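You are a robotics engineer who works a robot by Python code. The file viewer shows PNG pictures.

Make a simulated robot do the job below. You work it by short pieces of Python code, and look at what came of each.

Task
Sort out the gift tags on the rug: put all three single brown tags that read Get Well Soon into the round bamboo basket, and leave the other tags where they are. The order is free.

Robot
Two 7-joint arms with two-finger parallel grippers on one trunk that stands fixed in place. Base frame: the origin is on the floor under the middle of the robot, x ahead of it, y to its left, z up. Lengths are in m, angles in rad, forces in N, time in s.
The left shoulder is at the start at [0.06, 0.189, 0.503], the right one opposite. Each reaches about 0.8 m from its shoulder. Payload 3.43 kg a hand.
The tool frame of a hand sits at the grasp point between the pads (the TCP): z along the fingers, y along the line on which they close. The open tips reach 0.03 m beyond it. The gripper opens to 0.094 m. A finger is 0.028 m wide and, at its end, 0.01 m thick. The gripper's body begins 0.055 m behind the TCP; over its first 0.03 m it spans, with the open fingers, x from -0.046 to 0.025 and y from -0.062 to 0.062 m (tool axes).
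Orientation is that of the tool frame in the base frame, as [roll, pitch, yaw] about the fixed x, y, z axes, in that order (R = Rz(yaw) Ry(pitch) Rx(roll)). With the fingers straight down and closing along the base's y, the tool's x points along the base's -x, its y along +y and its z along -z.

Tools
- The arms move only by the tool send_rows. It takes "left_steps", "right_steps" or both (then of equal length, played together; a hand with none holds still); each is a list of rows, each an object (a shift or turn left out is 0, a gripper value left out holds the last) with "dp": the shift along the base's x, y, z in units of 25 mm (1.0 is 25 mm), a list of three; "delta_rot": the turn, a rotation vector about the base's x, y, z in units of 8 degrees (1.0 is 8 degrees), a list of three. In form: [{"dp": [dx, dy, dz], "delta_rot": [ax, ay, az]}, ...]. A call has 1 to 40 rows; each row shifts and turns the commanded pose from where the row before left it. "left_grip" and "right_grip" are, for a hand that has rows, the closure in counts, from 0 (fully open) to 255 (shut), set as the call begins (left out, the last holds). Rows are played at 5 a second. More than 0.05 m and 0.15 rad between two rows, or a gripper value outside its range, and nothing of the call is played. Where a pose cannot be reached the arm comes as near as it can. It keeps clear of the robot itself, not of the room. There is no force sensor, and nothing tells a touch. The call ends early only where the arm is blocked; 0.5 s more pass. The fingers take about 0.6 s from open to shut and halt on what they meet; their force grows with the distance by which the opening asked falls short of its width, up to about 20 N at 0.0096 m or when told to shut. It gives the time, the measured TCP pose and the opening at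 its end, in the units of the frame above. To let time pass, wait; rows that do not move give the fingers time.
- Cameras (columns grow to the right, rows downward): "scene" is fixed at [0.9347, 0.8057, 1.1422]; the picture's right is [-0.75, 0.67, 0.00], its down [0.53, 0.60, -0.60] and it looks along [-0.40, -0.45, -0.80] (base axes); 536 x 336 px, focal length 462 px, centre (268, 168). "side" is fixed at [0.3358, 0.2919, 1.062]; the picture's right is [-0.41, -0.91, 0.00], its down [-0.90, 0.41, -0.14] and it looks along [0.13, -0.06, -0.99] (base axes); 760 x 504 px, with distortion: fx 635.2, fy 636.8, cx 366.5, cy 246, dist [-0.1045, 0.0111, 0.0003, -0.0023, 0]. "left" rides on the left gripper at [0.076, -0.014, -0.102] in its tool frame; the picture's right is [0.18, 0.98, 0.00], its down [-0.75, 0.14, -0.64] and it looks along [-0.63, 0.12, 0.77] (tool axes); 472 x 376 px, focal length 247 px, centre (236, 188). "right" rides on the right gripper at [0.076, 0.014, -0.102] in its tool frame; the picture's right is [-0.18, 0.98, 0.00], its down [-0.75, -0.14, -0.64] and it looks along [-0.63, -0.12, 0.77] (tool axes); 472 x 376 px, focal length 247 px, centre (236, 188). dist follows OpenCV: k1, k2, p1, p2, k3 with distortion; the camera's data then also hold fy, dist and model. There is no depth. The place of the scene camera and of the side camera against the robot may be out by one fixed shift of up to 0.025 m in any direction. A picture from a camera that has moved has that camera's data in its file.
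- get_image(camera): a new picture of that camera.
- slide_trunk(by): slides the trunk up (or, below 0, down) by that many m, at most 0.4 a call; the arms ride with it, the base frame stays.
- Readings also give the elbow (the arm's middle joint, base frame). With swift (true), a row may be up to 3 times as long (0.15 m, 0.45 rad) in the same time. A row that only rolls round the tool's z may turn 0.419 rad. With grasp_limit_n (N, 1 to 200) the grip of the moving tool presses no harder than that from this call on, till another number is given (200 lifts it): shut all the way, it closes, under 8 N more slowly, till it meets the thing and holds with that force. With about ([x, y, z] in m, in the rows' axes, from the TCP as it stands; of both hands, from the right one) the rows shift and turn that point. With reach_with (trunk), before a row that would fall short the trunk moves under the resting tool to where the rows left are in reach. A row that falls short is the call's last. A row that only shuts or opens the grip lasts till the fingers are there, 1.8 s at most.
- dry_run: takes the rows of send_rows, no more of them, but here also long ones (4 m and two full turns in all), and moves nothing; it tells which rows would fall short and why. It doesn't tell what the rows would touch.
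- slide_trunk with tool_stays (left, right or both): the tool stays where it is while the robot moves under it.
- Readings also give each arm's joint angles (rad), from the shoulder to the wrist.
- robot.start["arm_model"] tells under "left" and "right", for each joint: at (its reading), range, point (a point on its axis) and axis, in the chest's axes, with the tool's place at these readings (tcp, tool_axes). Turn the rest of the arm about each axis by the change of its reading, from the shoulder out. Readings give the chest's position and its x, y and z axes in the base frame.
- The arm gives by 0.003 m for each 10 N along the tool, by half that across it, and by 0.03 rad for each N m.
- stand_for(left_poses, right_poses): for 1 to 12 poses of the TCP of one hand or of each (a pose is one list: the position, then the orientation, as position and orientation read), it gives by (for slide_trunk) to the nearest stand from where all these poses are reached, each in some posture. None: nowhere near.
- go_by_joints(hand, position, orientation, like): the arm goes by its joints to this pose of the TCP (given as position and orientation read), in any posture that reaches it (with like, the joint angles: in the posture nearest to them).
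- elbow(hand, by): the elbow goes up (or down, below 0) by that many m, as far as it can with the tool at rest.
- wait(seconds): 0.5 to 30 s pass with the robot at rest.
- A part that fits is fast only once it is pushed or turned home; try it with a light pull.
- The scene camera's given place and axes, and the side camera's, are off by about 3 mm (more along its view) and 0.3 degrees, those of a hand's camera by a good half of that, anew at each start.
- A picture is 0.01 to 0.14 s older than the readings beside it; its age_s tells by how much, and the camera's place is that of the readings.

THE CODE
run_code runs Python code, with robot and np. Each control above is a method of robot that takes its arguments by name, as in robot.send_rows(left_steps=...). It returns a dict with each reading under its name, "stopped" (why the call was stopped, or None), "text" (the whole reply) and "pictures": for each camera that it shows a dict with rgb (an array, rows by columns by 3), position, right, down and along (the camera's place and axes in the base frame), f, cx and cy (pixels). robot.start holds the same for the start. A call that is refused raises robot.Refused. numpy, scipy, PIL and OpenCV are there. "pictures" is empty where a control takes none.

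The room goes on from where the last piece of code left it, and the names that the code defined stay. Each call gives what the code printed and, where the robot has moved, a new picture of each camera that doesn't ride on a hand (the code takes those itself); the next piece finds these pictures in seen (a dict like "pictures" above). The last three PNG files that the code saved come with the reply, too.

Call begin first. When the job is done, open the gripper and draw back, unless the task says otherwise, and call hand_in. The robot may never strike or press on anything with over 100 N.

Request:
begin()

```text
The code runs in /workdir/runs/start0.
t: 0.0
left_position: [0.4663, 0.3382, 0.3343]
left_orientation: [-3.141, -0.002, 3.14]
left_gripper_width: 0.094
left_joint angles: [0.353, 0.557, 0.316, 1.546, 0.0, 0.719, -0.353]
left_elbow: [0.273, 0.2661, 0.7146]
right_position: [0.5341, -0.0702, 0.3075]
right_orientation: [3.141, -0.001, -3.141]
right_gripper_width: 0.0942
right_joint angles: [-0.246, 0.883, 0.042, 1.424, 0.0, 0.791, 0.246]
right_elbow: [0.32, -0.1233, 0.6712]
trunk travel left (down, up): [-0.075, 0.915]
chest position: [0.0011, 0.0001, 0.5108]
chest axes: [[1.0, -0.0002, -0.0022], [0.0002, 1.0, -0.0008], [0.0022, 0.0008, 1.0]]
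at 0 s; pictures: scene, side
```

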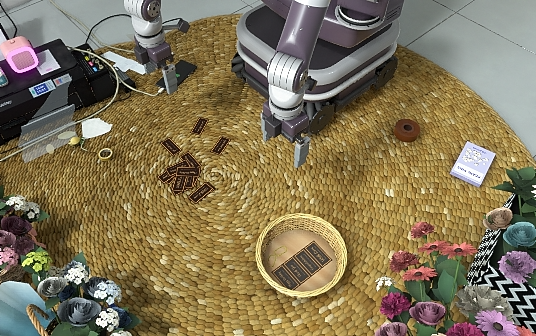

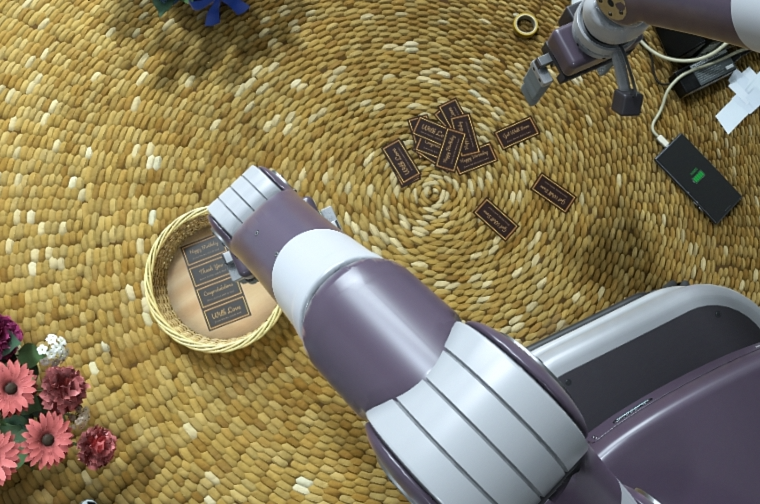

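```python
from PIL import Image
import cv2
print(robot.start.keys())
P=robot.start['pictures']
for k,v in P.items():
    print(k,{a:b for a,b in v.items() if a!='rgb'})
print(robot.start['arm_model'])
def save(a,n,s=1,crop=None):
    if crop: a=a[crop[1]:crop[3],crop[0]:crop[2]]
    im=Image.fromarray(np.ascontiguousarray(a)); im=im.resize((int(im.width*s),int(im.height*s)),Image.BICUBIC); im.save(n)
save(P['side']['rgb'],'a.png',5,(370,80,590,250))
l=robot.get_image(camera='left'); r=robot.get_image(camera='right')
print(r['text'])
save(l['pictures']['left']['rgb'],'l.png',2);save(r['pictures']['right']['rgb'],'r.png',2)
```

```text
dict_keys(['stopped', 'text', 't', 'left_position', 'left_orientation', 'left_gripper_width', 'left_joint angles', 'left_elbow', 'right_position', 'right_orientation', 'right_gripper_width', 'right_joint angles', 'right_elbow', 'trunk travel left (down, up)', 'chest position', 'chest axes', 'pictures', 'arm_model'])
scene {'position': array([0.9347, 0.8057, 1.1422]), 'right': array([-0.7467,  0.6652,  0.    ]), 'down': array([ 0.5301,  0.5951, -0.604 ]), 'along': array([-0.4017, -0.451 , -0.797 ]), 'f': 461.6, 'cx': 268.0, 'cy': 168.0, 'age_s': 0.096}
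right {'position': array([ 0.4561, -0.0538,  0.4099]), 'right': array([ 0.1833,  0.9831, -0.0023]), 'down': array([ 0.7539, -0.1391,  0.6421]), 'along': array([ 0.6309, -0.1194, -0.7667]), 'f': 247.3, 'cx': 236.0, 'cy': 188.0, 'age_s': 0.116}
left {'position': array([0.3915, 0.3248, 0.4375]), 'right': array([-0.1827,  0.9832, -0.0017]), 'down': array([0.7545, 0.1414, 0.641 ]), 'along': array([ 0.6303,  0.1158, -0.7676]), 'f': 247.3, 'cx': 236.0, 'cy': 188.0, 'age_s': 0.103}
side {'position': array([0.3358, 0.2919, 1.062 ]), 'right': array([-0.4115, -0.9114,  0.    ]), 'down': array([-0.902 ,  0.4073, -0.1431]), 'along': array([ 0.1304, -0.0589, -0.9897]), 'f': 635.2, 'cx': 366.5, 'cy': 246.0, 'fy': 636.8, 'dist': array([-0.1045,  0.0111,  0.0003, -0.0023,  0.    ]), 'model': 'radial', 'age_s': 0.114}
{'left': {'at': [0.35168, 0.55693, 0.31678, 1.54689, 0.0007, 0.71977, -0.35238], 'range': [[-2.25147, 2.25147], [-0.31416, 2.70526], [-0.45379, 1.65806], [0.03491, 2.56563], [-2.86234, 2.86234], [-2.00713, 0.95993], [-3.00197, 3.00197]], 'point': [[0.0591, 0.1885, -0.1073], [0.0589, 0.1884, -0.0073], [0.1374, 0.2172, 0.1276], [0.2724, 0.2668, 0.2033], [0.3506, 0.2955, 0.1614], [0.4649, 0.3374, 0.0235], [0.4651, 0.3375, -0.0465]], 'axis': [[-0.0022, -0.0008, 1.0], [-0.3445, 0.9388, 0.0], [-0.3445, 0.9388, 0.0], [-0.3445, 0.9388, 0.0], [-0.6213, -0.228, 0.7497], [-0.345, 0.9386, -0.0004], [-0.0034, -0.0008, 1.0]], 'slides': [False, False, False, False, False, False, False], 'tcp': [0.4656, 0.3376, -0.1815], 'tool_axes': [[-1.0, 0.0003, -0.0034], [0.0003, 1.0, 0.0008], [0.0034, 0.0008, -1.0]]}, 'right': {'at': [-0.24609, 0.88226, 0.04206, 1.42506, -0.00035, 0.79116, 0.24627], 'range': [[-2.25147, 2.25147], [-0.31416, 2.70526], [-0.45379, 1.65806], [0.03491, 2.56563], [-2.86234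, 2.86234], [-2.00713, 0.95993], [-3.00197, 3.00197]], 'point': [[0.0591, -0.1891, -0.1076], [0.0589, -0.1892, -0.0076], [0.1776, -0.1594, 0.0935], [0.3206, -0.1235, 0.1618], [0.4041, -0.1026, 0.1259], [0.5314, -0.0706, -0.0029], [0.5316, -0.0705, -0.0729]], 'axis': [[0.0022, 0.0008, -1.0], [-0.2436, 0.9699, 0.0002], [-0.2436, 0.9699, 0.0002], [-0.2436, 0.9699, 0.0002], [0.692, 0.174, -0.7006], [-0.2438, 0.9698, 0.0], [0.0034, 0.0009, -1.0]], 'slides': [False, False, False, False, False, False, False], 'tcp': [0.5321, -0.0704, -0.2079], 'tool_axes': [[-1.0, 0.0001, -0.0034], [0.0001, 1.0, 0.0009], [0.0034, 0.0009, -1.0]]}}
taken
at 0 s; pictures: a.png, l.png, r.png
```

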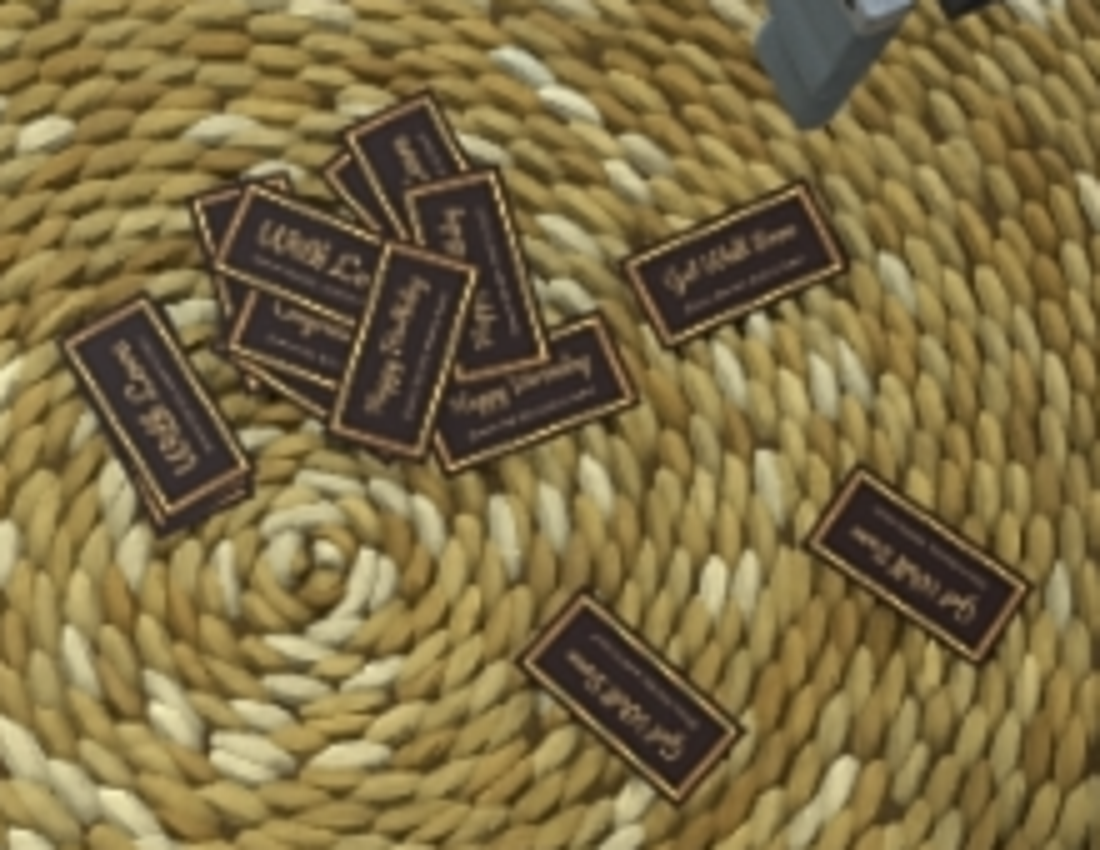

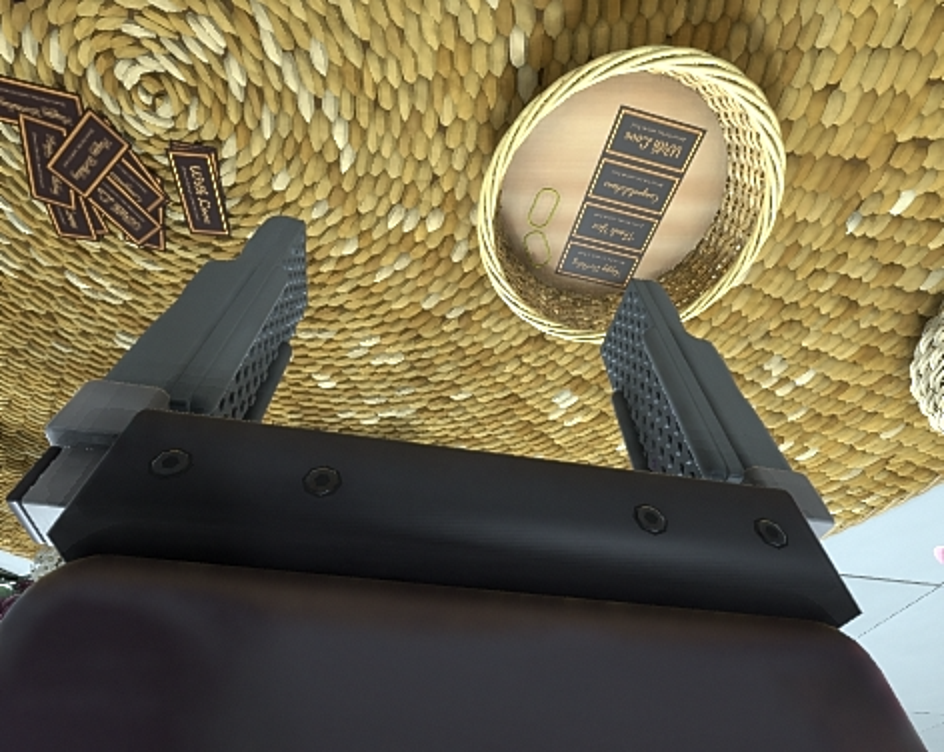

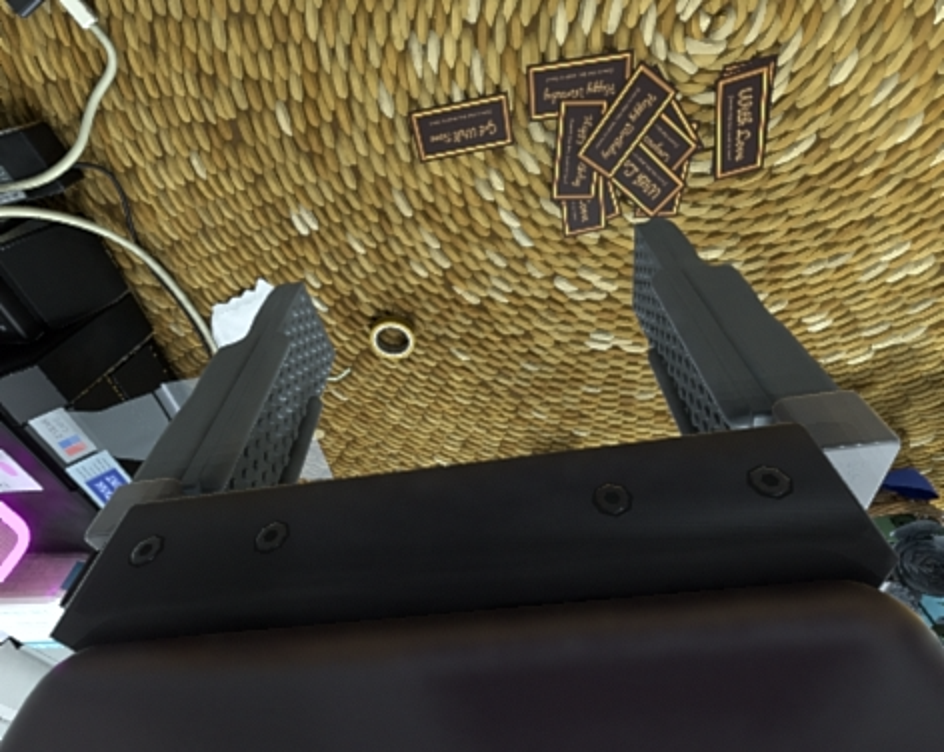

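```python
from scipy.spatial.transform import Rotation as Rot
def ray(c,u,v):
    if 'dist' in c:
        K=np.array([[c['f'],0,c['cx']],[0,c['fy'],c['cy']],[0,0,1]])
        x,y=cv2.undistortPoints(np.array([[[u,v]]],float),K,np.array(c['dist']))[0,0]
    else: x,y=(u-c['cx'])/c['f'],(v-c['cy'])/c['f']
    d=c['along']+x*c['right']+y*c['down']; return np.array(c['position']),d/np.linalg.norm(d)
def onz(c,u,v,z=0):
    o,d=ray(c,u,v); return o+d*(z-o[2])/d[2]
def tri(obs):
    A=np.zeros((3,3));b=np.zeros(3);R=[]
    for c,u,v in obs:
        o,d=ray(c,u,v);M=np.eye(3)-np.outer(d,d);A+=M;b+=M@o;R.append((o,M))
    p=np.linalg.solve(A,b);return p,[round(float(np.linalg.norm(M@(p-o))),4) for o,M in R]
def proj(c,p):
    q=np.array(p)-c['position'];x,y,z=q@c['right'],q@c['down'],q@c['along']
    if 'dist' in c:
        K=np.array([[c['f'],0,c['cx']],[0,c['fy'],c['cy']],[0,0,1]])
        return cv2.projectPoints(np.array([[x,y,z]]),np.zeros(3),np.zeros(3),K,np.array(c['dist']))[0][0,0]
    return np.array([c['cx']+c['f']*x/z,c['cy']+c['f']*y/z])
np.set_printoptions(precision=4,suppress=True)
S=P['side']
tags={'A':[(622,262),(806,178),(850,265),(668,349)],'B':[(860,462),(1033,588),(978,665),(805,541)],'C':[(583,588),(746,732),(680,806),(515,660)]}
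for k,cs in tags.items():
    pts=np.array([onz(S,370+u/5-.5,80+v/5-.5,0.01) for u,v in cs]);print(k,pts.mean(0),[round(np.linalg.norm(pts[i]-pts[(i+1)%4]),4) for i in range(4)], np.degrees(np.arctan2(*(pts[1]-pts[0]+pts[2]-pts[3])[[1,0]])))
print(tri([(S,516.7,132.2),(r['pictures']['right'],231,63.5),(P['scene'],170,146)]))
print(tri([(S,401,162),(r['pictures']['right'],371,59.5),(l['pictures']['left'],99.5,96)]))
print(tri([(r['pictures']['right'],371,59.5),(l['pictures']['left'],99.5,96)]))
print(tri([(S,226.5,312),(l['pictures']['left'],328,69)]))
save(P['scene']['rgb'],'a.png',4,(130,100,370,310))
save(P['side']['rgb'],'b.png',4,(130,180,330,380))
```

```text
A [ 0.5485 -0.091   0.01  ] [np.float64(0.0733), np.float64(0.0345), np.float64(0.0723), np.float64(0.0345)] -89.0294417194101
B [ 0.4272 -0.1009  0.01  ] [np.float64(0.0732), np.float64(0.034), np.float64(0.0725), np.float64(0.0347)] -150.90441923332583
C [0.4267 0.0107 0.01  ] [np.float64(0.0735), np.float64(0.0345), np.float64(0.0741), np.float64(0.0346)] -156.62370180719543
(array([ 0.5444, -0.081 ,  0.038 ]), [0.0016, 0.0051, 0.0066])
(array([0.5798, 0.1205, 0.0153]), [0.0038, 0.0024, 0.0029])
(array([0.5797, 0.1227, 0.0138]), [0.0016, 0.0016])
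(array([0.4675, 0.483 , 0.0257]), [0.0002, 0.0002])
at 0 s; pictures: a.png, b.png
```

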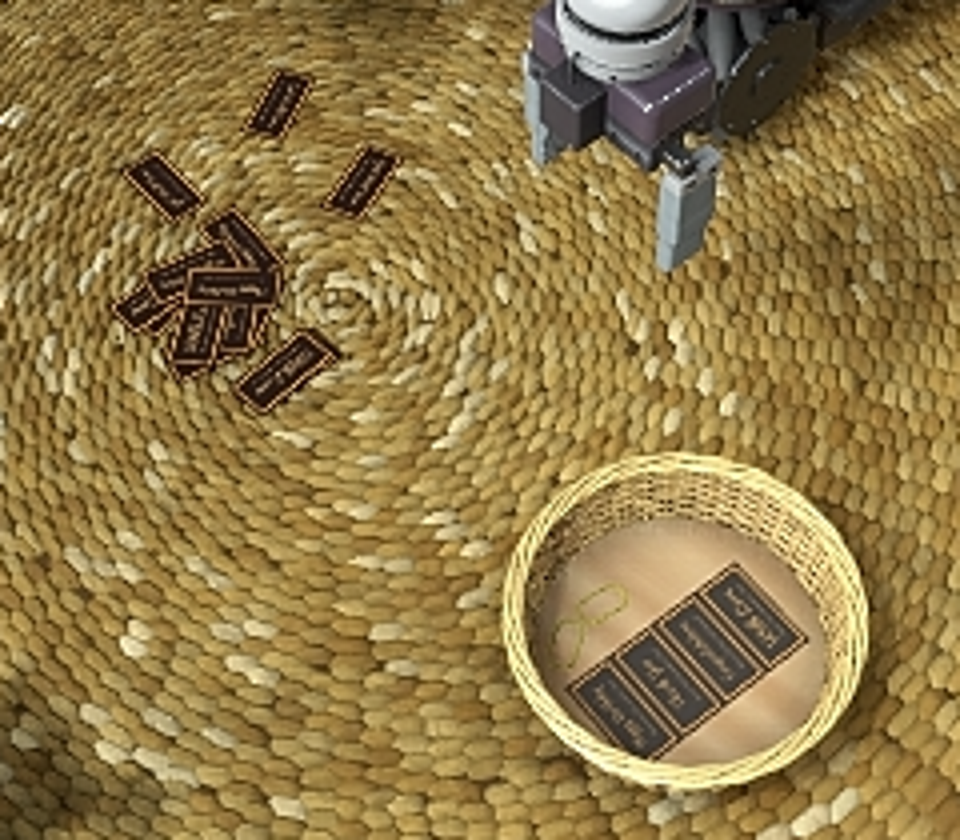

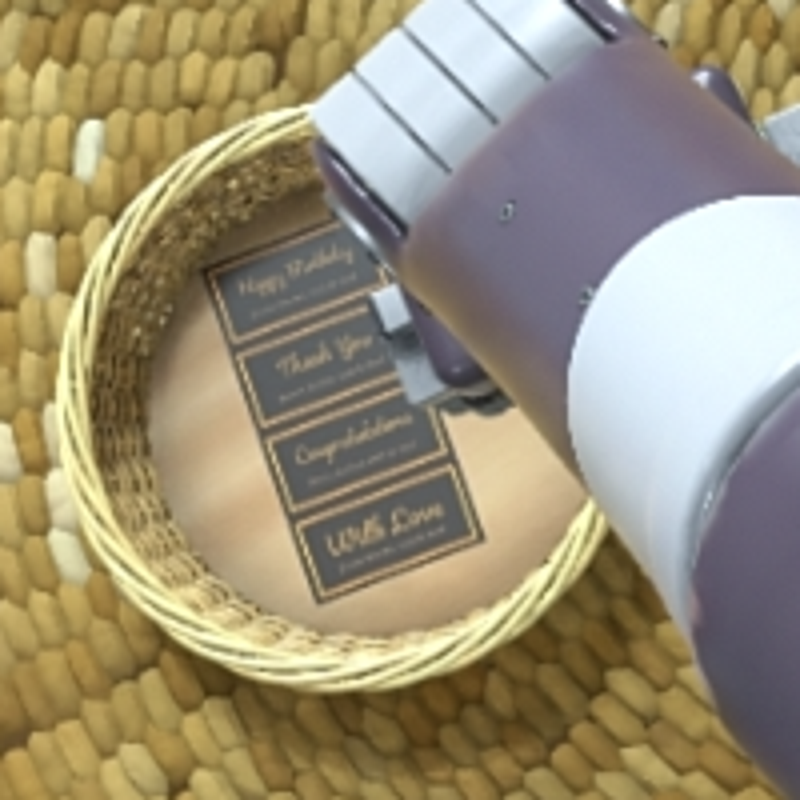

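```python
def Rdown(psi): # psi: turn about z from neutral, degrees
    return Rot.from_euler('z',psi,degrees=True)*Rot.from_euler('xyz',[np.pi,0,np.pi])
def pose(p,psi): return list(map(float,p))+list(map(float,Rdown(psi).as_euler('xyz')))
for nm,p,psi in [('A',[.548,-.09,.04],-89),('A',[.548,-.09,.04],91),('B',[.427,-.1,.04],29),('C',[.427,.01,.04],23),('bask',[.52,.48,.06],0),('bask',[.52,.48,.06],60)]:
    try: print(nm,psi,robot.stand_for(left_poses=[pose(p,psi)])['text'])
    except Exception as e: print(nm,e)
print(robot.stand_for(left_poses=[pose([.548,-.09,.035],-89),pose([.427,-.1,.035],29),pose([.427,.01,.035],23),pose([.52,.48,.05],0),pose([.52,.48,.25],0)]))
```

```text
A -89 by: None
A 91 by: None
B 29 by: 0.0
C 23 by: 0.0
bask 0 by: None
bask 60 by: None
{'stopped': None, 'text': 'by: None', 'by': None, 'pictures': {}}
at 0 s; pictures: scene, side
```

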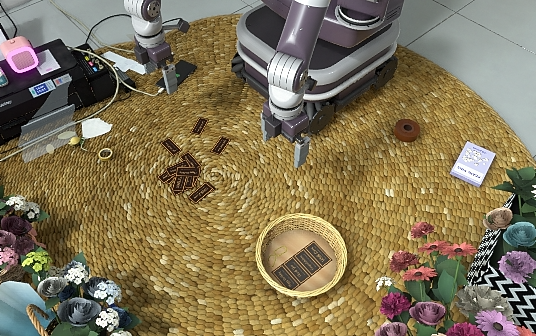

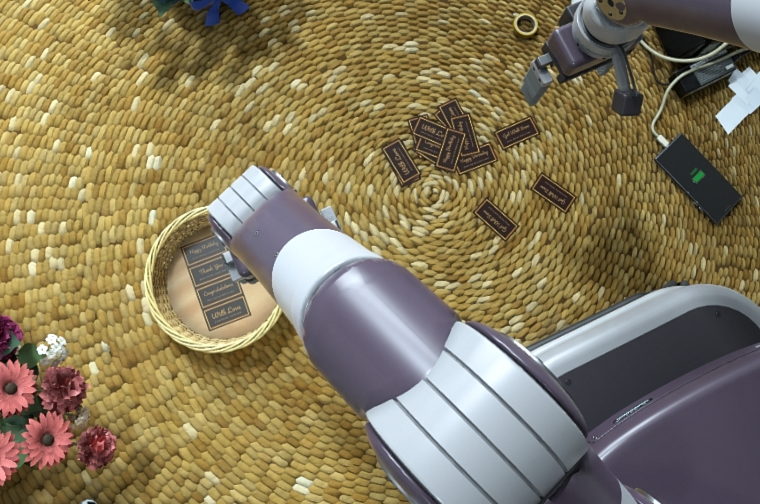

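```python
from scipy.optimize import least_squares
AM=robot.start['arm_model']
C0=np.array(robot.start['chest position']); CA=np.array(robot.start['chest axes']).T
def fk(h,q,dz=0,allp=False):
    m=AM[h];R=np.eye(3);t=np.zeros(3);pts=[]
    for i in range(7):
        a=np.array(m['axis'][i]);a/=np.linalg.norm(a);p=np.array(m['point'][i])
        pts.append(R@p+t)
        Ri=Rot.from_rotvec(a*(q[i]-m['at'][i])).as_matrix()
        t=R@(p-Ri@p)+t;R=R@Ri
    p=CA@(R@np.array(m['tcp'])+t)+C0+[0,0,dz];Rt=CA@R@np.array(m['tool_axes']).T
    if allp: return [CA@x+C0+[0,0,dz] for x in pts]+[p]
    return p,Rt
print(fk('left',robot.start['left_joint angles']))
def ik(h,p,R,dz=0,q0=None,margin=0.03):
    m=AM[h];rg=np.array(m['range']);lo,hi=rg[:,0]+margin,rg[:,1]-margin
    q0=np.clip(np.array(m['at'] if q0 is None else q0),lo+1e-4,hi-1e-4)
    def f(q):
        pp,RR=fk(h,q,dz);return np.r_[pp-p,0.2*Rot.from_matrix(RR@R.as_matrix().T).as_rotvec(),1e-4*(q-q0)]
    s=least_squares(f,q0,bounds=(lo,hi));e=f(s.x)
    return s.x,round(np.linalg.norm(e[:3]),4),round(np.linalg.norm(e[3:6])/0.2,3)
def Rt(psi,tilt=0,tx=0): return Rdown(psi)*Rot.from_euler('y',tilt,degrees=True)*Rot.from_euler('x',tx,degrees=True)
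print(Rt(0,-20).as_matrix())
for dz in (0,-0.07):
  for nm,h,p,psi,tl in [('A','left',[.548,-.09,.04],-89,0),('A','left',[.548,-.09,.04],-89,-15),('A','left',[.548,-.09,.04],-89,-25),('A','left',[.548,-.09,.04],1,-15),('Ar','right',[.548,-.09,.04],91,0),('Ar','right',[.548,-.09,.04],-89,0),('B','left',[.427,-.1,.04],29,0),('C','left',[.427,.01,.04],23,0),('bask','left',[.52,.48,.06],30,0),('bask','left',[.52,.48,.06],30,-15),('bask','left',[.48,.46,.06],30,0)]:
    print(dz,nm,psi,tl,*ik(h,np.array(p),Rt(psi,tl),dz))
```

```text
(array([0.4668, 0.3383, 0.3284]), array([[-1.    ,  0.0003,  0.0033],
       [ 0.0003,  1.    ,  0.0013],
       [-0.0033,  0.0013, -1.    ]]))
[[-0.9397  0.      0.342 ]
 [ 0.      1.      0.    ]
 [-0.342   0.     -0.9397]]
0 A -89 0 [-0.5184  2.001  -0.2146  0.3637  0.      0.9299 -1.0346] 0.0132 0.061
0 A -89 -15 [-0.434   2.0315 -0.2146  0.3425  0.3054  0.8773 -1.3014] 0.0027 0.012
0 A -89 -25 [-0.3755  1.9349 -0.0949  0.42    0.5796  0.7935 -1.5719] 0.0 0.0
0 A 1 -15 [-0.5743  1.8435 -0.2146  0.7849  2.8323 -0.5242 -2.2964] 0.0007 0.01
0 Ar 91 0 [-0.2006  1.644  -0.0084  0.8955 -0.0001  0.6107 -1.388 ] 0.0 0.0
0 Ar -89 0 [-0.2007  1.6822 -0.0924  0.9475 -0.0001  0.6044  1.7538] 0.0 0.0
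0 B 29 0 [-0.6662  1.4417  0.2616  0.9542  0.0001  0.484   1.1726] 0.0 0.0
0 C 23 0 [-0.4527  1.3118  0.3212  1.2673  0.0002  0.2412  0.8543] 0.0 0.0
0 bask 30 0 [ 0.5649  1.9054 -0.2142  0.513   0.0001  0.9299 -0.0411] 0.0012 0.007
0 bask 30 -15 [ 0.5694  1.4882  0.2012  0.8599  0.0365  0.3309 -0.0784] 0.0 0.0
0 bask 30 0 [ 0.574   1.5264  0.1116  0.8835  0.0001  0.62   -0.0501] 0.0 0.0
-0.07 A -89 0 [-0.5184  1.7524 -0.2146  0.6562  0.0001  0.9299 -1.0346] 0.0025 0.018
-0.07 A -89 -15 [-0.4333  1.518   0.1208  0.6782  0.3529  0.7398 -1.3716] 0.0 0.0
-0.07 A -89 -25 [-0.3755  1.4856  0.1536  0.758   0.668   0.682  -1.6911] 0.0 0.0
-0.07 A 1 -15 [-0.571   1.4456  0.0904  0.9121 -0.3079  0.4939  0.8459] 0.0 0.0
-0.07 Ar 91 0 [-0.2006  1.4043  0.0064  1.1415 -0.0001  0.5895 -1.388 ] 0.0 0.0
-0.07 Ar -89 0 [-0.2007  1.4102 -0.0059  1.1487 -0.0001  0.5887  1.7538] 0.0 0.0
-0.07 B 29 0 [-0.6662  1.1995  0.3017  1.1497  0.0001  0.4906  1.1726] 0.0 0.0
-0.07 C 23 0 [-0.4527  1.0554  0.3996  1.406   0.0002  0.2805  0.8543] 0.0 0.0
-0.07 bask 30 0 [ 0.5649  1.4656  0.1094  0.7037  0.0001  0.8629 -0.0411] 0.0 0.0
-0.07 bask 30 -15 [ 0.5694  1.2125  0.3199  1.0017  0.0349  0.3461 -0.0767] 0.0 0.0
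-0.07 bask 30 0 [ 0.574   1.2627  0.2047  1.0446  0.0001  0.6295 -0.0501] 0.0 0.0
at 0 s; pictures: none, as the robot has not moved
```

```python
last=robot.start
def cur(h):
    return np.array(last[h+'_position']),Rot.from_euler('xyz',last[h+'_orientation'])
CMD={h:cur(h) for h in('left','right')}
def rows_for(p0,R0,p1,R1,step=0.025,rstep=0.12,nmin=1):
    dp=np.array(p1)-p0;rv=(R1*R0.inv()).as_rotvec()
    n=max(nmin,int(np.ceil(np.linalg.norm(dp)/step)),int(np.ceil(np.linalg.norm(rv)/rstep)))
    return [{'dp':list(map(float,dp/n/0.025)),'delta_rot':list(map(float,np.degrees(rv)/n/8))} for _ in range(n)]
def show(h):
    print(h,'t',last['t'],'pos',np.array(last[h+'_position']),'ori',last[h+'_orientation'],'w',last[h+'_gripper_width'],'q',last[h+'_joint angles'],'stopped',last['stopped'])
def move(h,p,R=None,step=0.025,rstep=0.12,grip=None,dry=False,base='meas',quiet=False,**kw):
    global last
    p0,R0=cur(h) if base=='meas' else CMD[h]
    if R is None: R=CMD[h][1]
    rows=rows_for(p0,R0,p,R,step,rstep)
    a={h+'_steps':rows}
    if dry: print(robot.dry_run(**a)['text']);return
    if grip is not None:a[h+'_grip']=grip
    last=robot.send_rows(**a,**kw);CMD[h]=(np.array(p,float),R)
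    if not quiet or last['stopped']: show(h)
    return last
def pic(c):
    x=robot.get_image(camera=c);return x['pictures'][c]
views=[r['pictures']['right']]
move('right',[0.42,-0.10,0.30],Rdown(0),dry=True)
move('right',[0.42,-0.10,0.30],Rdown(0)); print(last['text'])
views.append(pic('right'));save(views[-1]['rgb'],'r1.png',2)
move('right',[0.38,-0.33,0.40],Rdown(0),dry=True)
```

```text
every row is in reach
right t 2.1 pos [ 0.4178 -0.099   0.2995] ori [-3.14, -0.001, -3.141] w 0.0942 q [-0.246, 0.553, 0.225, 1.911, -0.002, 0.452, 0.248] stopped None
t: 2.1
left_position: [0.4661, 0.338, 0.3341]
left_orientation: [-3.14, -0.002, 3.14]
left_gripper_width: 0.094
left_joint angles: [0.351, 0.559, 0.316, 1.546, 0.002, 0.721, -0.353]
left_elbow: [0.273, 0.2661, 0.7146]
right_position: [0.4178, -0.099, 0.2995]
right_orientation: [-3.14, -0.001, -3.141]
right_gripper_width: 0.0942
right_joint angles: [-0.246, 0.553, 0.225, 1.911, -0.002, 0.452, 0.248]
right_elbow: [0.2731, -0.1347, 0.7265]
right joints allow a turn about the tool's z of: [2.618, -3.142]
trunk travel left (down, up): [-0.075, 0.915]
chest position: [0.0009, 0.0001, 0.5108]
chest axes: [[1.0, 0.0, -0.0019], [0.0, 1.0, -0.0007], [0.0019, 0.0007, 1.0]]
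every row is in reach
at 2 s; pictures: scene, side, r1.png
```

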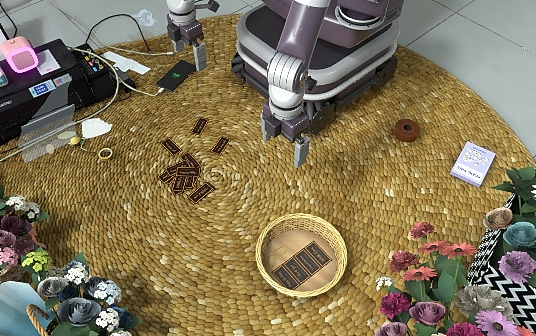

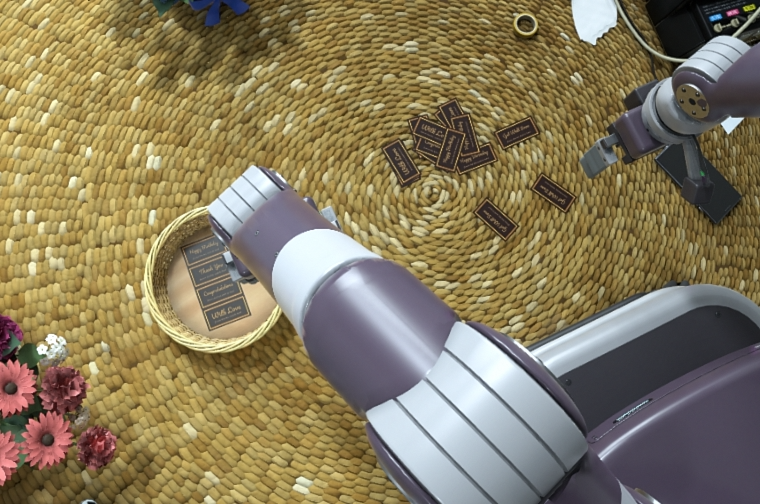

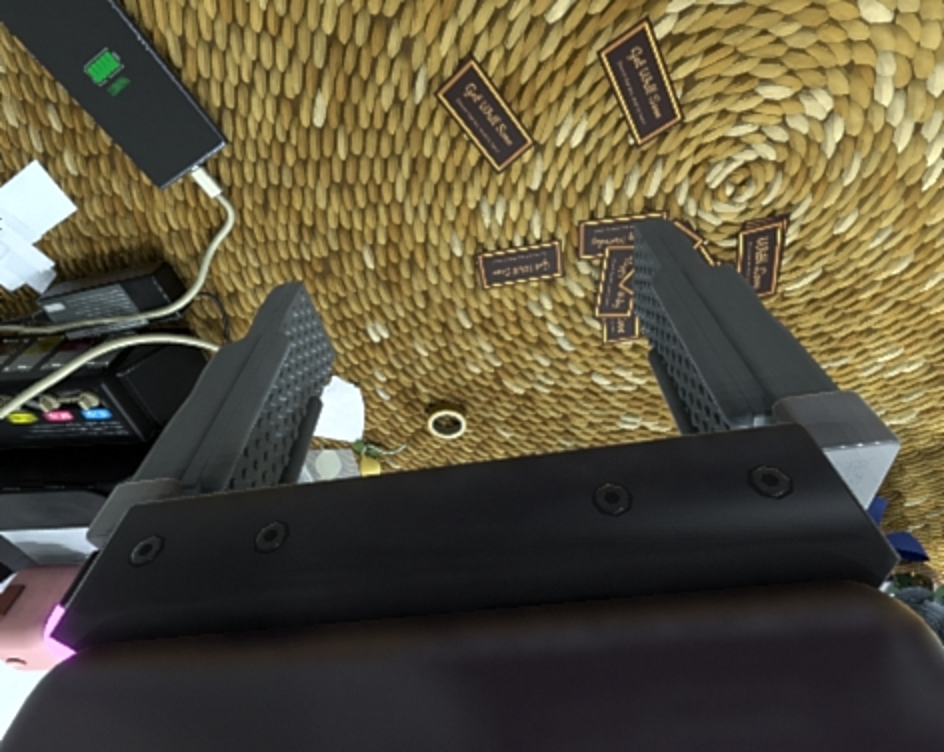

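```python
move('right',[0.36,-0.36,0.44],Rdown(-20))
last=robot.slide_trunk(by=-0.07);print(last['text'])
for h in CMD: CMD[h]=cur(h)
move('left',[0.44,0.03,0.18],Rdown(23),dry=True)
```

```text
right t 5.2 pos [ 0.3599 -0.3628  0.4417] ori [3.134, 0.002, 2.788] w 0.0942 q [0.531, 0.237, 0.098, 1.977, 0.01, 0.826, -0.183] stopped None
t: 6.6
left_position: [0.4675, 0.3386, 0.2648]
left_orientation: [-3.141, -0.002, 3.14]
left_gripper_width: 0.094
left_joint angles: [0.351, 0.552, 0.335, 1.531, 0.0, 0.724, -0.353]
left_elbow: [0.2759, 0.268, 0.6415]
right_position: [0.36, -0.3621, 0.3713]
right_orientation: [3.139, 0.004, 2.791]
right_gripper_width: 0.0942
right_joint angles: [0.527, 0.243, 0.091, 1.983, 0.007, 0.822, -0.18]
right_elbow: [0.1649, -0.2524, 0.7248]
trunk travel left (down, up): [-0.005, 0.985]
chest position: [0.0011, 0.0004, 0.4409]
chest axes: [[1.0, 0.0, -0.0014], [0.0, 1.0, 0.0], [0.0014, 0.0, 1.0]]
every row is in reach
at 7 s; pictures: scene, side
```

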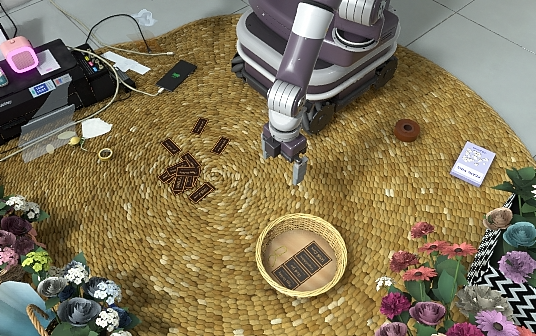

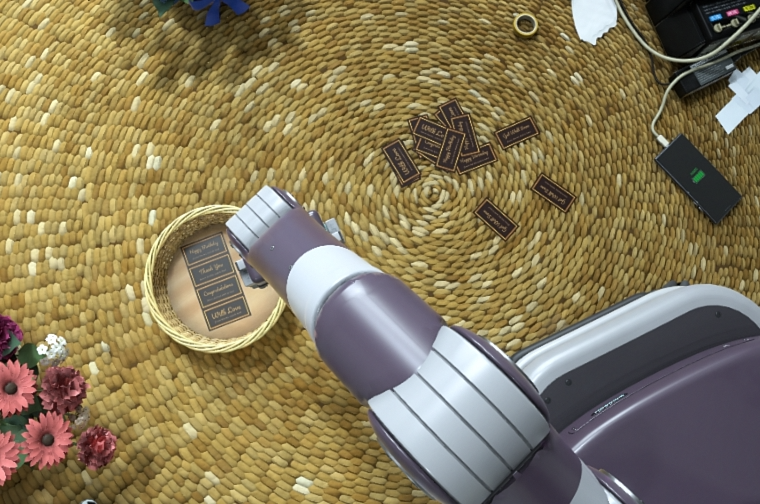

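```python
LB=pic('left');save(LB['rgb'],'l0.png',2)
move('left',[0.43,0.03,0.17],Rdown(23))
L1=pic('left');save(L1['rgb'],'l1.png',2)
move('left',[0.43,-0.04,0.11],Rdown(23))
L2=pic('left');save(L2['rgb'],'l2.png',2)
```

```text
left t 10.0 pos [0.4287 0.0283 0.1703] ori [-3.141, 0.006, -2.744] w 0.094 q [-0.412, 0.641, 0.485, 1.576, -0.007, 0.433, 0.815] stopped None
left t 11.2 pos [ 0.4273 -0.0396  0.1107] ori [3.137, -0.006, -2.735] w 0.094 q [-0.555, 0.887, 0.45, 1.356, 0.002, 0.456, 0.96] stopped None
at 11 s; pictures: scene, side, l0.png, l1.png, l2.png
```

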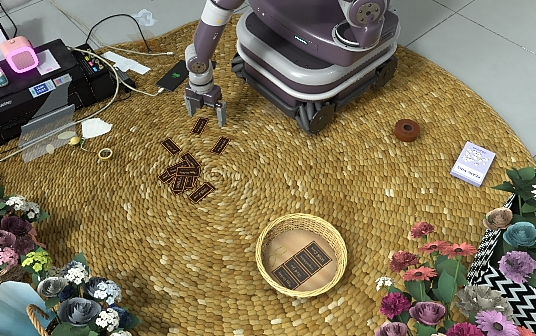

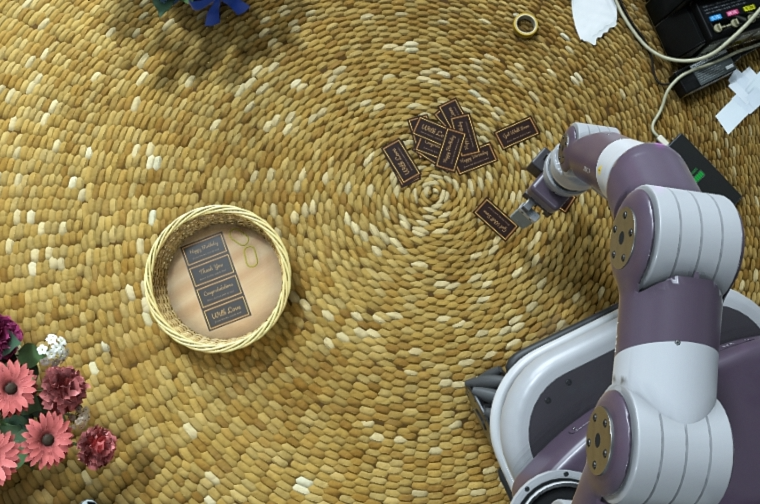

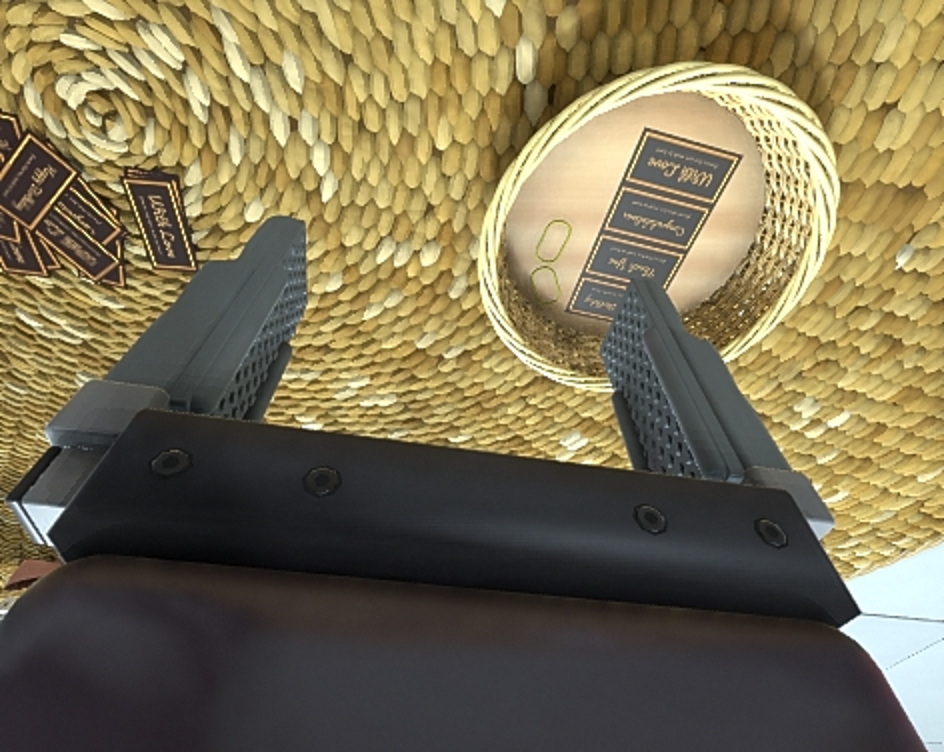

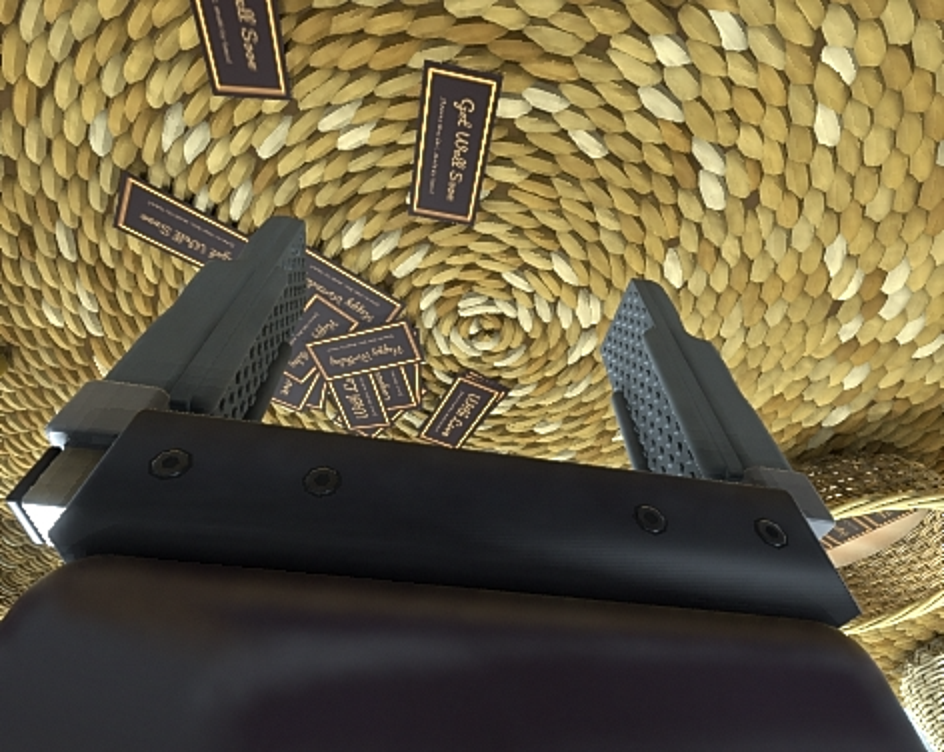

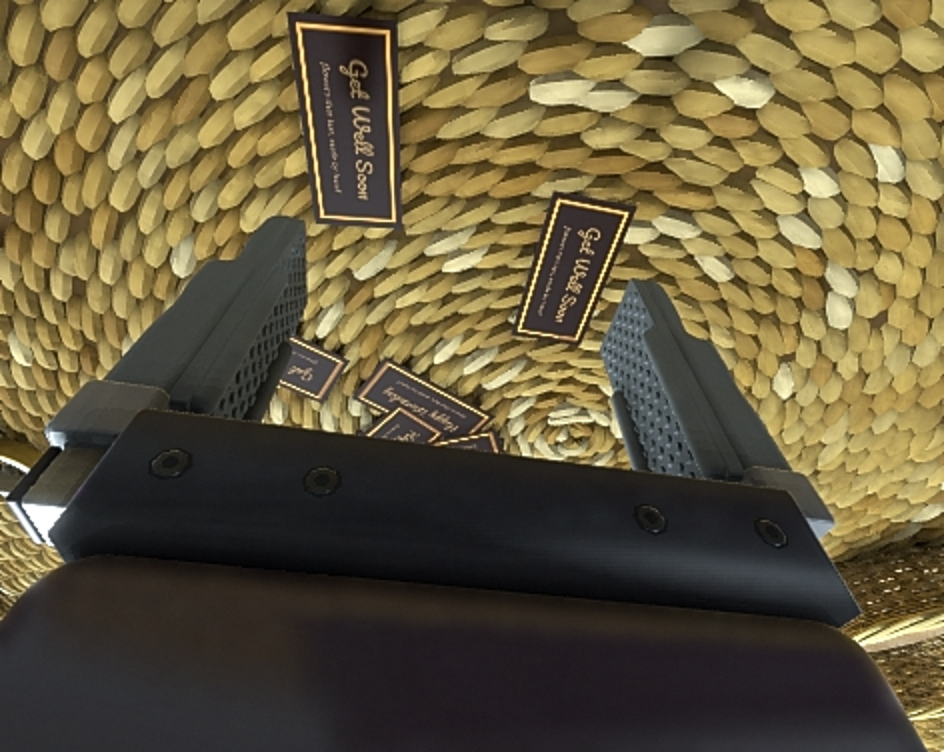

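```python
S2=seen['side']
def h2(u,v): return (u/2-.25,v/2-.25)
C1=[(424,59),(503,75),(474,227),(407,214)];C2=[(553,192),(636,205),(579,346),(513,335)]
CR=[(645,18),(684,122),(638,147),(597,47)]
for a,b in zip(C1,C2): print(tri([(L1,*h2(*a)),(L2,*h2(*b))]))
def tagfit(c,cs,z):
    pts=np.array([onz(c,*h2(u,v),z) for u,v in cs]);d=pts[3]-pts[0]+pts[2]-pts[1]
    print(z,pts.mean(0),np.array([np.linalg.norm(pts[i]-pts[(i+1)%4]) for i in range(4)]),round(np.degrees(np.arctan2(d[1],d[0])),1));return pts
for z in(0.005,0.01,0.015):
    tagfit(L1,C1,z);tagfit(L2,C2,z);tagfit(L2,[(288,11),(398,20),(403,229),(315,223)],z)
# basket rim
th=np.linspace(0,2*np.pi,60)
rimS=[(145,282),(291,277),(217,205),(218,353),(166,229),(270,331),(269,226),(166,331)]
rimC=[(256,255),(346.5,257),(299,213),(303,297)]
for z in (0.05,0.06,0.07,0.08,0.09):
    out=[]
    for c,rim in((S2,rimS),(seen['scene'],rimC),(LB,[h2(*x) for x in[(478,260),(838,190),(690,62),(600,392),(560,120),(780,310),(800,95),(520,355)]])):
        pts=np.array([onz(c,u,v,z)[:2] for u,v in rim]);s=np.linalg.lstsq(np.c_[2*pts,np.ones(len(pts))],(pts**2).sum(1),rcond=None)[0]
        out.append(np.r_[s[:2],np.sqrt(s[2]+s[:2]@s[:2])])
    print(z,out)
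```

```text
(array([ 0.4044, -0.0133,  0.0071]), [0.0001, 0.0001])
(array([0.3897, 0.0209, 0.0041]), [0.0001, 0.0001])
(array([0.4591, 0.0503, 0.0051]), [0.0, 0.0])
(array([0.4704, 0.0146, 0.0106]), [0.0006, 0.0006])
0.005 [0.4317 0.0182 0.005 ] [0.0372 0.0754 0.038  0.0744] 22.7
0.005 [0.4316 0.0189 0.005 ] [0.0365 0.0758 0.0357 0.0741] 23.5
0.005 [ 0.4311 -0.0921  0.005 ] [0.0371 0.0749 0.0381 0.0746] 29.7
0.01 [0.4304 0.0176 0.01  ] [0.0365 0.074  0.0373 0.073 ] 22.7
0.01 [0.4299 0.0165 0.01  ] [0.0356 0.074  0.0348 0.0723] 23.5
0.01 [ 0.4295 -0.0919  0.01  ] [0.0363 0.0731 0.0372 0.0728] 29.7
0.015 [0.4291 0.0171 0.015 ] [0.0358 0.0726 0.0366 0.0716] 22.7
0.015 [0.4283 0.014  0.015 ] [0.0348 0.0722 0.034  0.0705] 23.5
0.015 [ 0.4279 -0.0917  0.015 ] [0.0354 0.0713 0.0363 0.071 ] 29.7
0.05 [array([0.52  , 0.4707, 0.1186]), array([0.5035, 0.4513, 0.119 ]), array([0.5273, 0.4761, 0.119 ])]
0.06 [array([0.5182, 0.469 , 0.1174]), array([0.5074, 0.4546, 0.1179]), array([0.5231, 0.4713, 0.1153])]
0.07 [array([0.5164, 0.4672, 0.1162]), array([0.5114, 0.4578, 0.1168]), array([0.5188, 0.4666, 0.1115])]
0.08 [array([0.5146, 0.4654, 0.115 ]), array([0.5153, 0.4611, 0.1157]), array([0.5145, 0.4618, 0.1078])]
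0.09 [array([0.5127, 0.4637, 0.1139]), array([0.5193, 0.4643, 0.1146]), array([0.5102, 0.457 , 0.104 ])]
at 11 s; pictures: none, as the robot has not moved
```

```python
move('left',[0.4315,0.018,0.08],Rdown(23),grip=85)
move('left',[0.4315,0.018,0.05],Rdown(23),step=0.01)
L3=pic('left');save(L3['rgb'],'l1.png',2)
print(last['text'])
```

```text
left t 12.4 pos [0.4329 0.0206 0.0783] ori [-3.14, -0.004, -2.736] w 0.0628 q [-0.421, 0.911, 0.511, 1.384, 0.01, 0.333, 0.819] stopped None
left t 13.6 pos [0.4327 0.0167 0.0503] ori [-3.138, 0.008, -2.743] w 0.0628 q [-0.435, 0.991, 0.515, 1.328, -0.014, 0.298, 0.846] stopped None
t: 13.6
left_position: [0.4327, 0.0167, 0.0503]
left_orientation: [-3.138, 0.008, -2.743]
left_gripper_width: 0.0628
left_joint angles: [-0.435, 0.991, 0.515, 1.328, -0.014, 0.298, 0.846]
left_elbow: [0.3283, 0.065, 0.495]
right_position: [0.3612, -0.3621, 0.3698]
right_orientation: [3.137, 0.002, 2.791]
right_gripper_width: 0.0942
right_joint angles: [0.527, 0.243, 0.093, 1.983, 0.007, 0.822, -0.18]
right_elbow: [0.1649, -0.2524, 0.7248]
left joints allow a turn about the tool's z of: [3.84, -2.094]
trunk travel left (down, up): [-0.005, 0.985]
chest position: [0.0012, 0.0, 0.4409]
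chest axes: [[1.0, 0.0, -0.0016], [0.0, 1.0, 0.001], [0.0016, -0.001, 1.0]]
at 14 s; pictures: scene, side, l1.png
```

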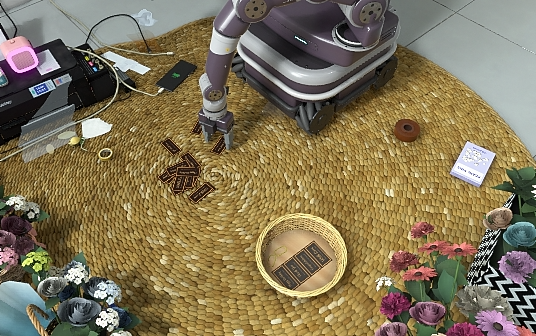

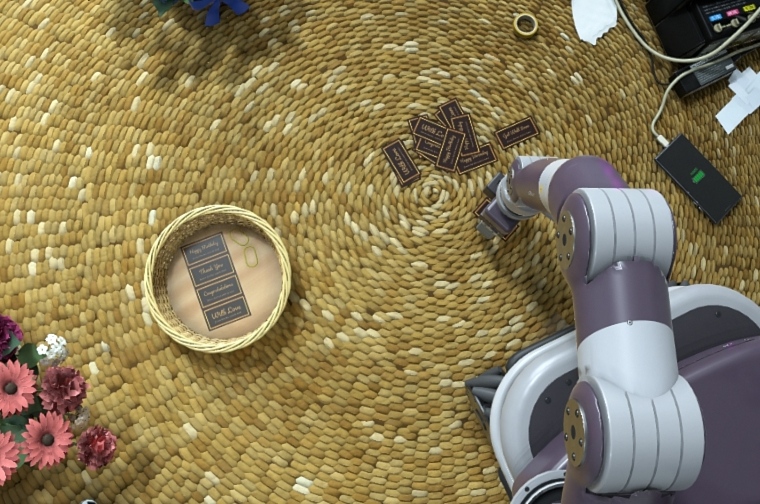

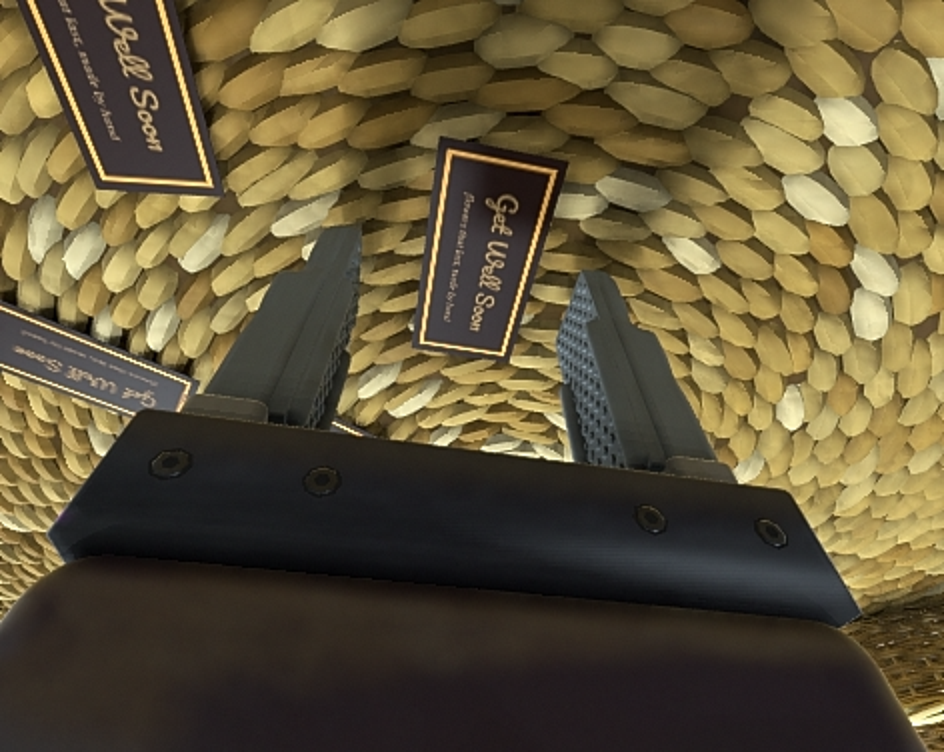

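```python
C3=[(440,136),(569,162),(508,364),(411,348)]
for a,b,c in zip(C1,C2,C3): print(tri([(L1,*h2(*a)),(L2,*h2(*b)),(L3,*h2(*c))]))
for z in(0.003,0.005,0.008): tagfit(L3,C3,z)
def nudge(h,d,rv=(0,0,0),n=1,grip=None,**kw):
    global last
    rows=[{'dp':list(map(float,np.array(d)/n/0.025)),'delta_rot':list(map(float,np.degrees(rv)/n/8))} for _ in range(n)]
    a={h+'_steps':rows}
    if grip is not None:a[h+'_grip']=grip
    last=robot.send_rows(**a,**kw)
    CMD[h]=(CMD[h][0]+np.array(d),Rot.from_rotvec(rv)*CMD[h][1])
    print('cmd',CMD[h][0],'meas',np.array(last[h+'_position']),last[h+'_orientation'],'w',last[h+'_gripper_width'],last['stopped'])
nudge('left',[0,0,-0.006],n=2)
for i in range(5): nudge('left',[0,0,-0.002])
save(pic('left')['rgb'],'l1.png',2)
```

```text
(array([ 0.4047, -0.0128,  0.0066]), [0.0006, 0.0003, 0.0009])
(array([0.39  , 0.0213, 0.0053]), [0.0006, 0.001, 0.0016])
(array([0.4583, 0.0495, 0.0081]), [0.0002, 0.001, 0.0011])
(array([0.4702, 0.0148, 0.0113]), [0.0006, 0.0008, 0.0007])
0.003 [0.434  0.0207 0.003 ] [0.038  0.0771 0.0381 0.0764] 22.7
0.005 [0.4332 0.0201 0.005 ] [0.0375 0.0761 0.0376 0.0754] 22.7
0.008 [0.4319 0.0192 0.008 ] [0.0367 0.0746 0.0369 0.0739] 22.7
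cmd [0.4315 0.018  0.044 ] meas [0.4334 0.0156 0.0445] [-3.14, 0.008, -2.743] w 0.0628 None
cmd [0.4315 0.018  0.042 ] meas [0.4314 0.0171 0.0432] [-3.138, 0.008, -2.743] w 0.0628 None
cmd [0.4315 0.018  0.04  ] meas [0.433  0.0167 0.0413] [-3.138, 0.008, -2.743] w 0.0628 None
cmd [0.4315 0.018  0.038 ] meas [0.432  0.0162 0.04  ] [-3.138, 0.008, -2.743] w 0.0628 None
cmd [0.4315 0.018  0.036 ] meas [0.4337 0.016  0.0378] [-3.14, 0.006, -2.742] w 0.0633 None
cmd [0.4315 0.018  0.034 ] meas [0.4337 0.016  0.0378] [-3.141, 0.006, -2.744] w 0.063 None
at 17 s; pictures: scene, side, l1.png
```

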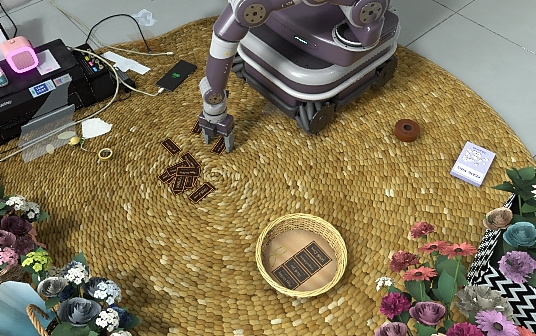

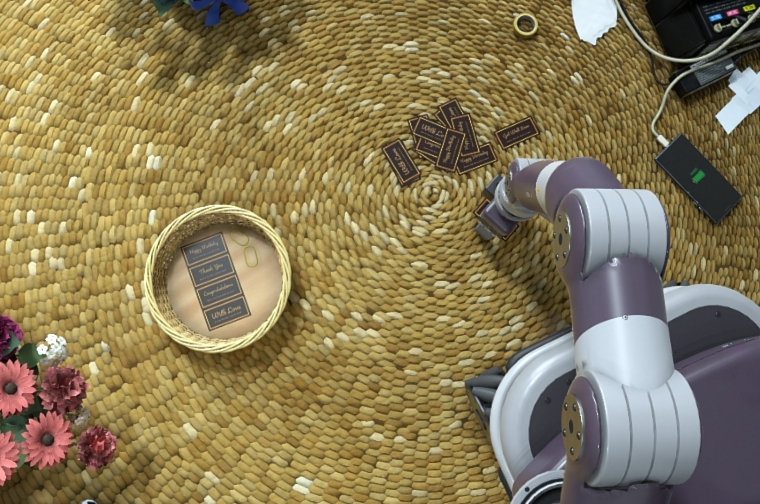

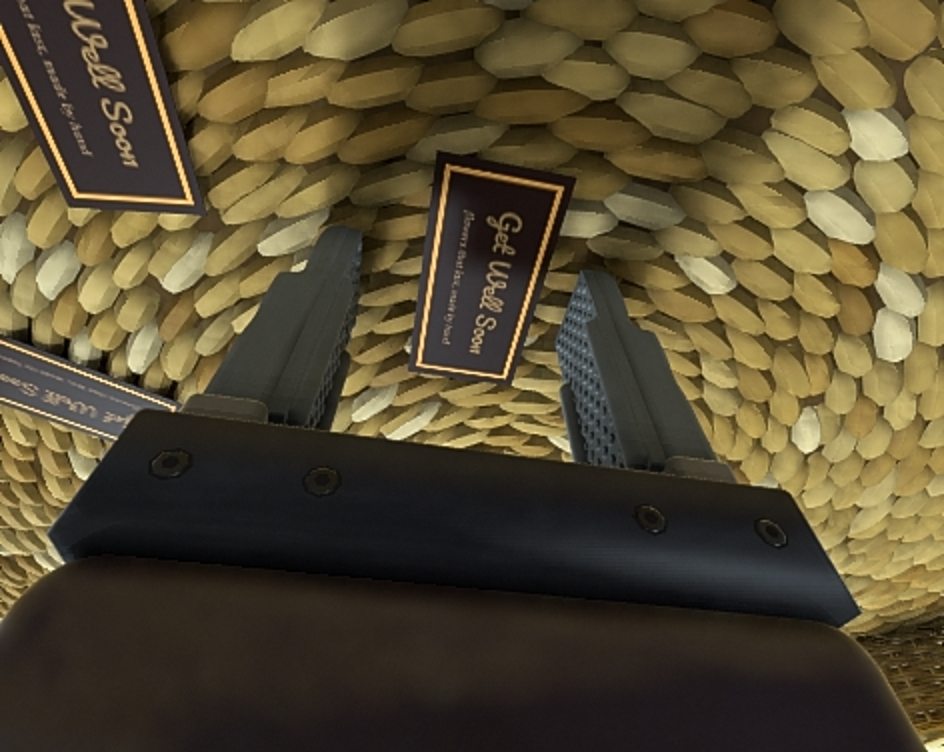

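```python
nudge('left',[0,0,0.0015])
nudge('left',[0,0,0],n=3,grip=130)
save(pic('left')['rgb'],'l0.png',2)
nudge('left',[0,0,0],n=4,grip=166)
save(pic('left')['rgb'],'l1.png',2)
```

```text
cmd [0.4315 0.018  0.0355] meas [0.4337 0.016  0.0378] [-3.141, 0.004, -2.744] w 0.063 None
cmd [0.4315 0.018  0.0355] meas [0.4336 0.0163 0.0377] [3.14, 0.002, -2.746] w 0.0456 None
cmd [0.4315 0.018  0.0355] meas [0.4332 0.0176 0.0381] [3.14, 0.003, -2.748] w 0.035 None
at 20 s; pictures: scene, side, l0.png, l1.png
```

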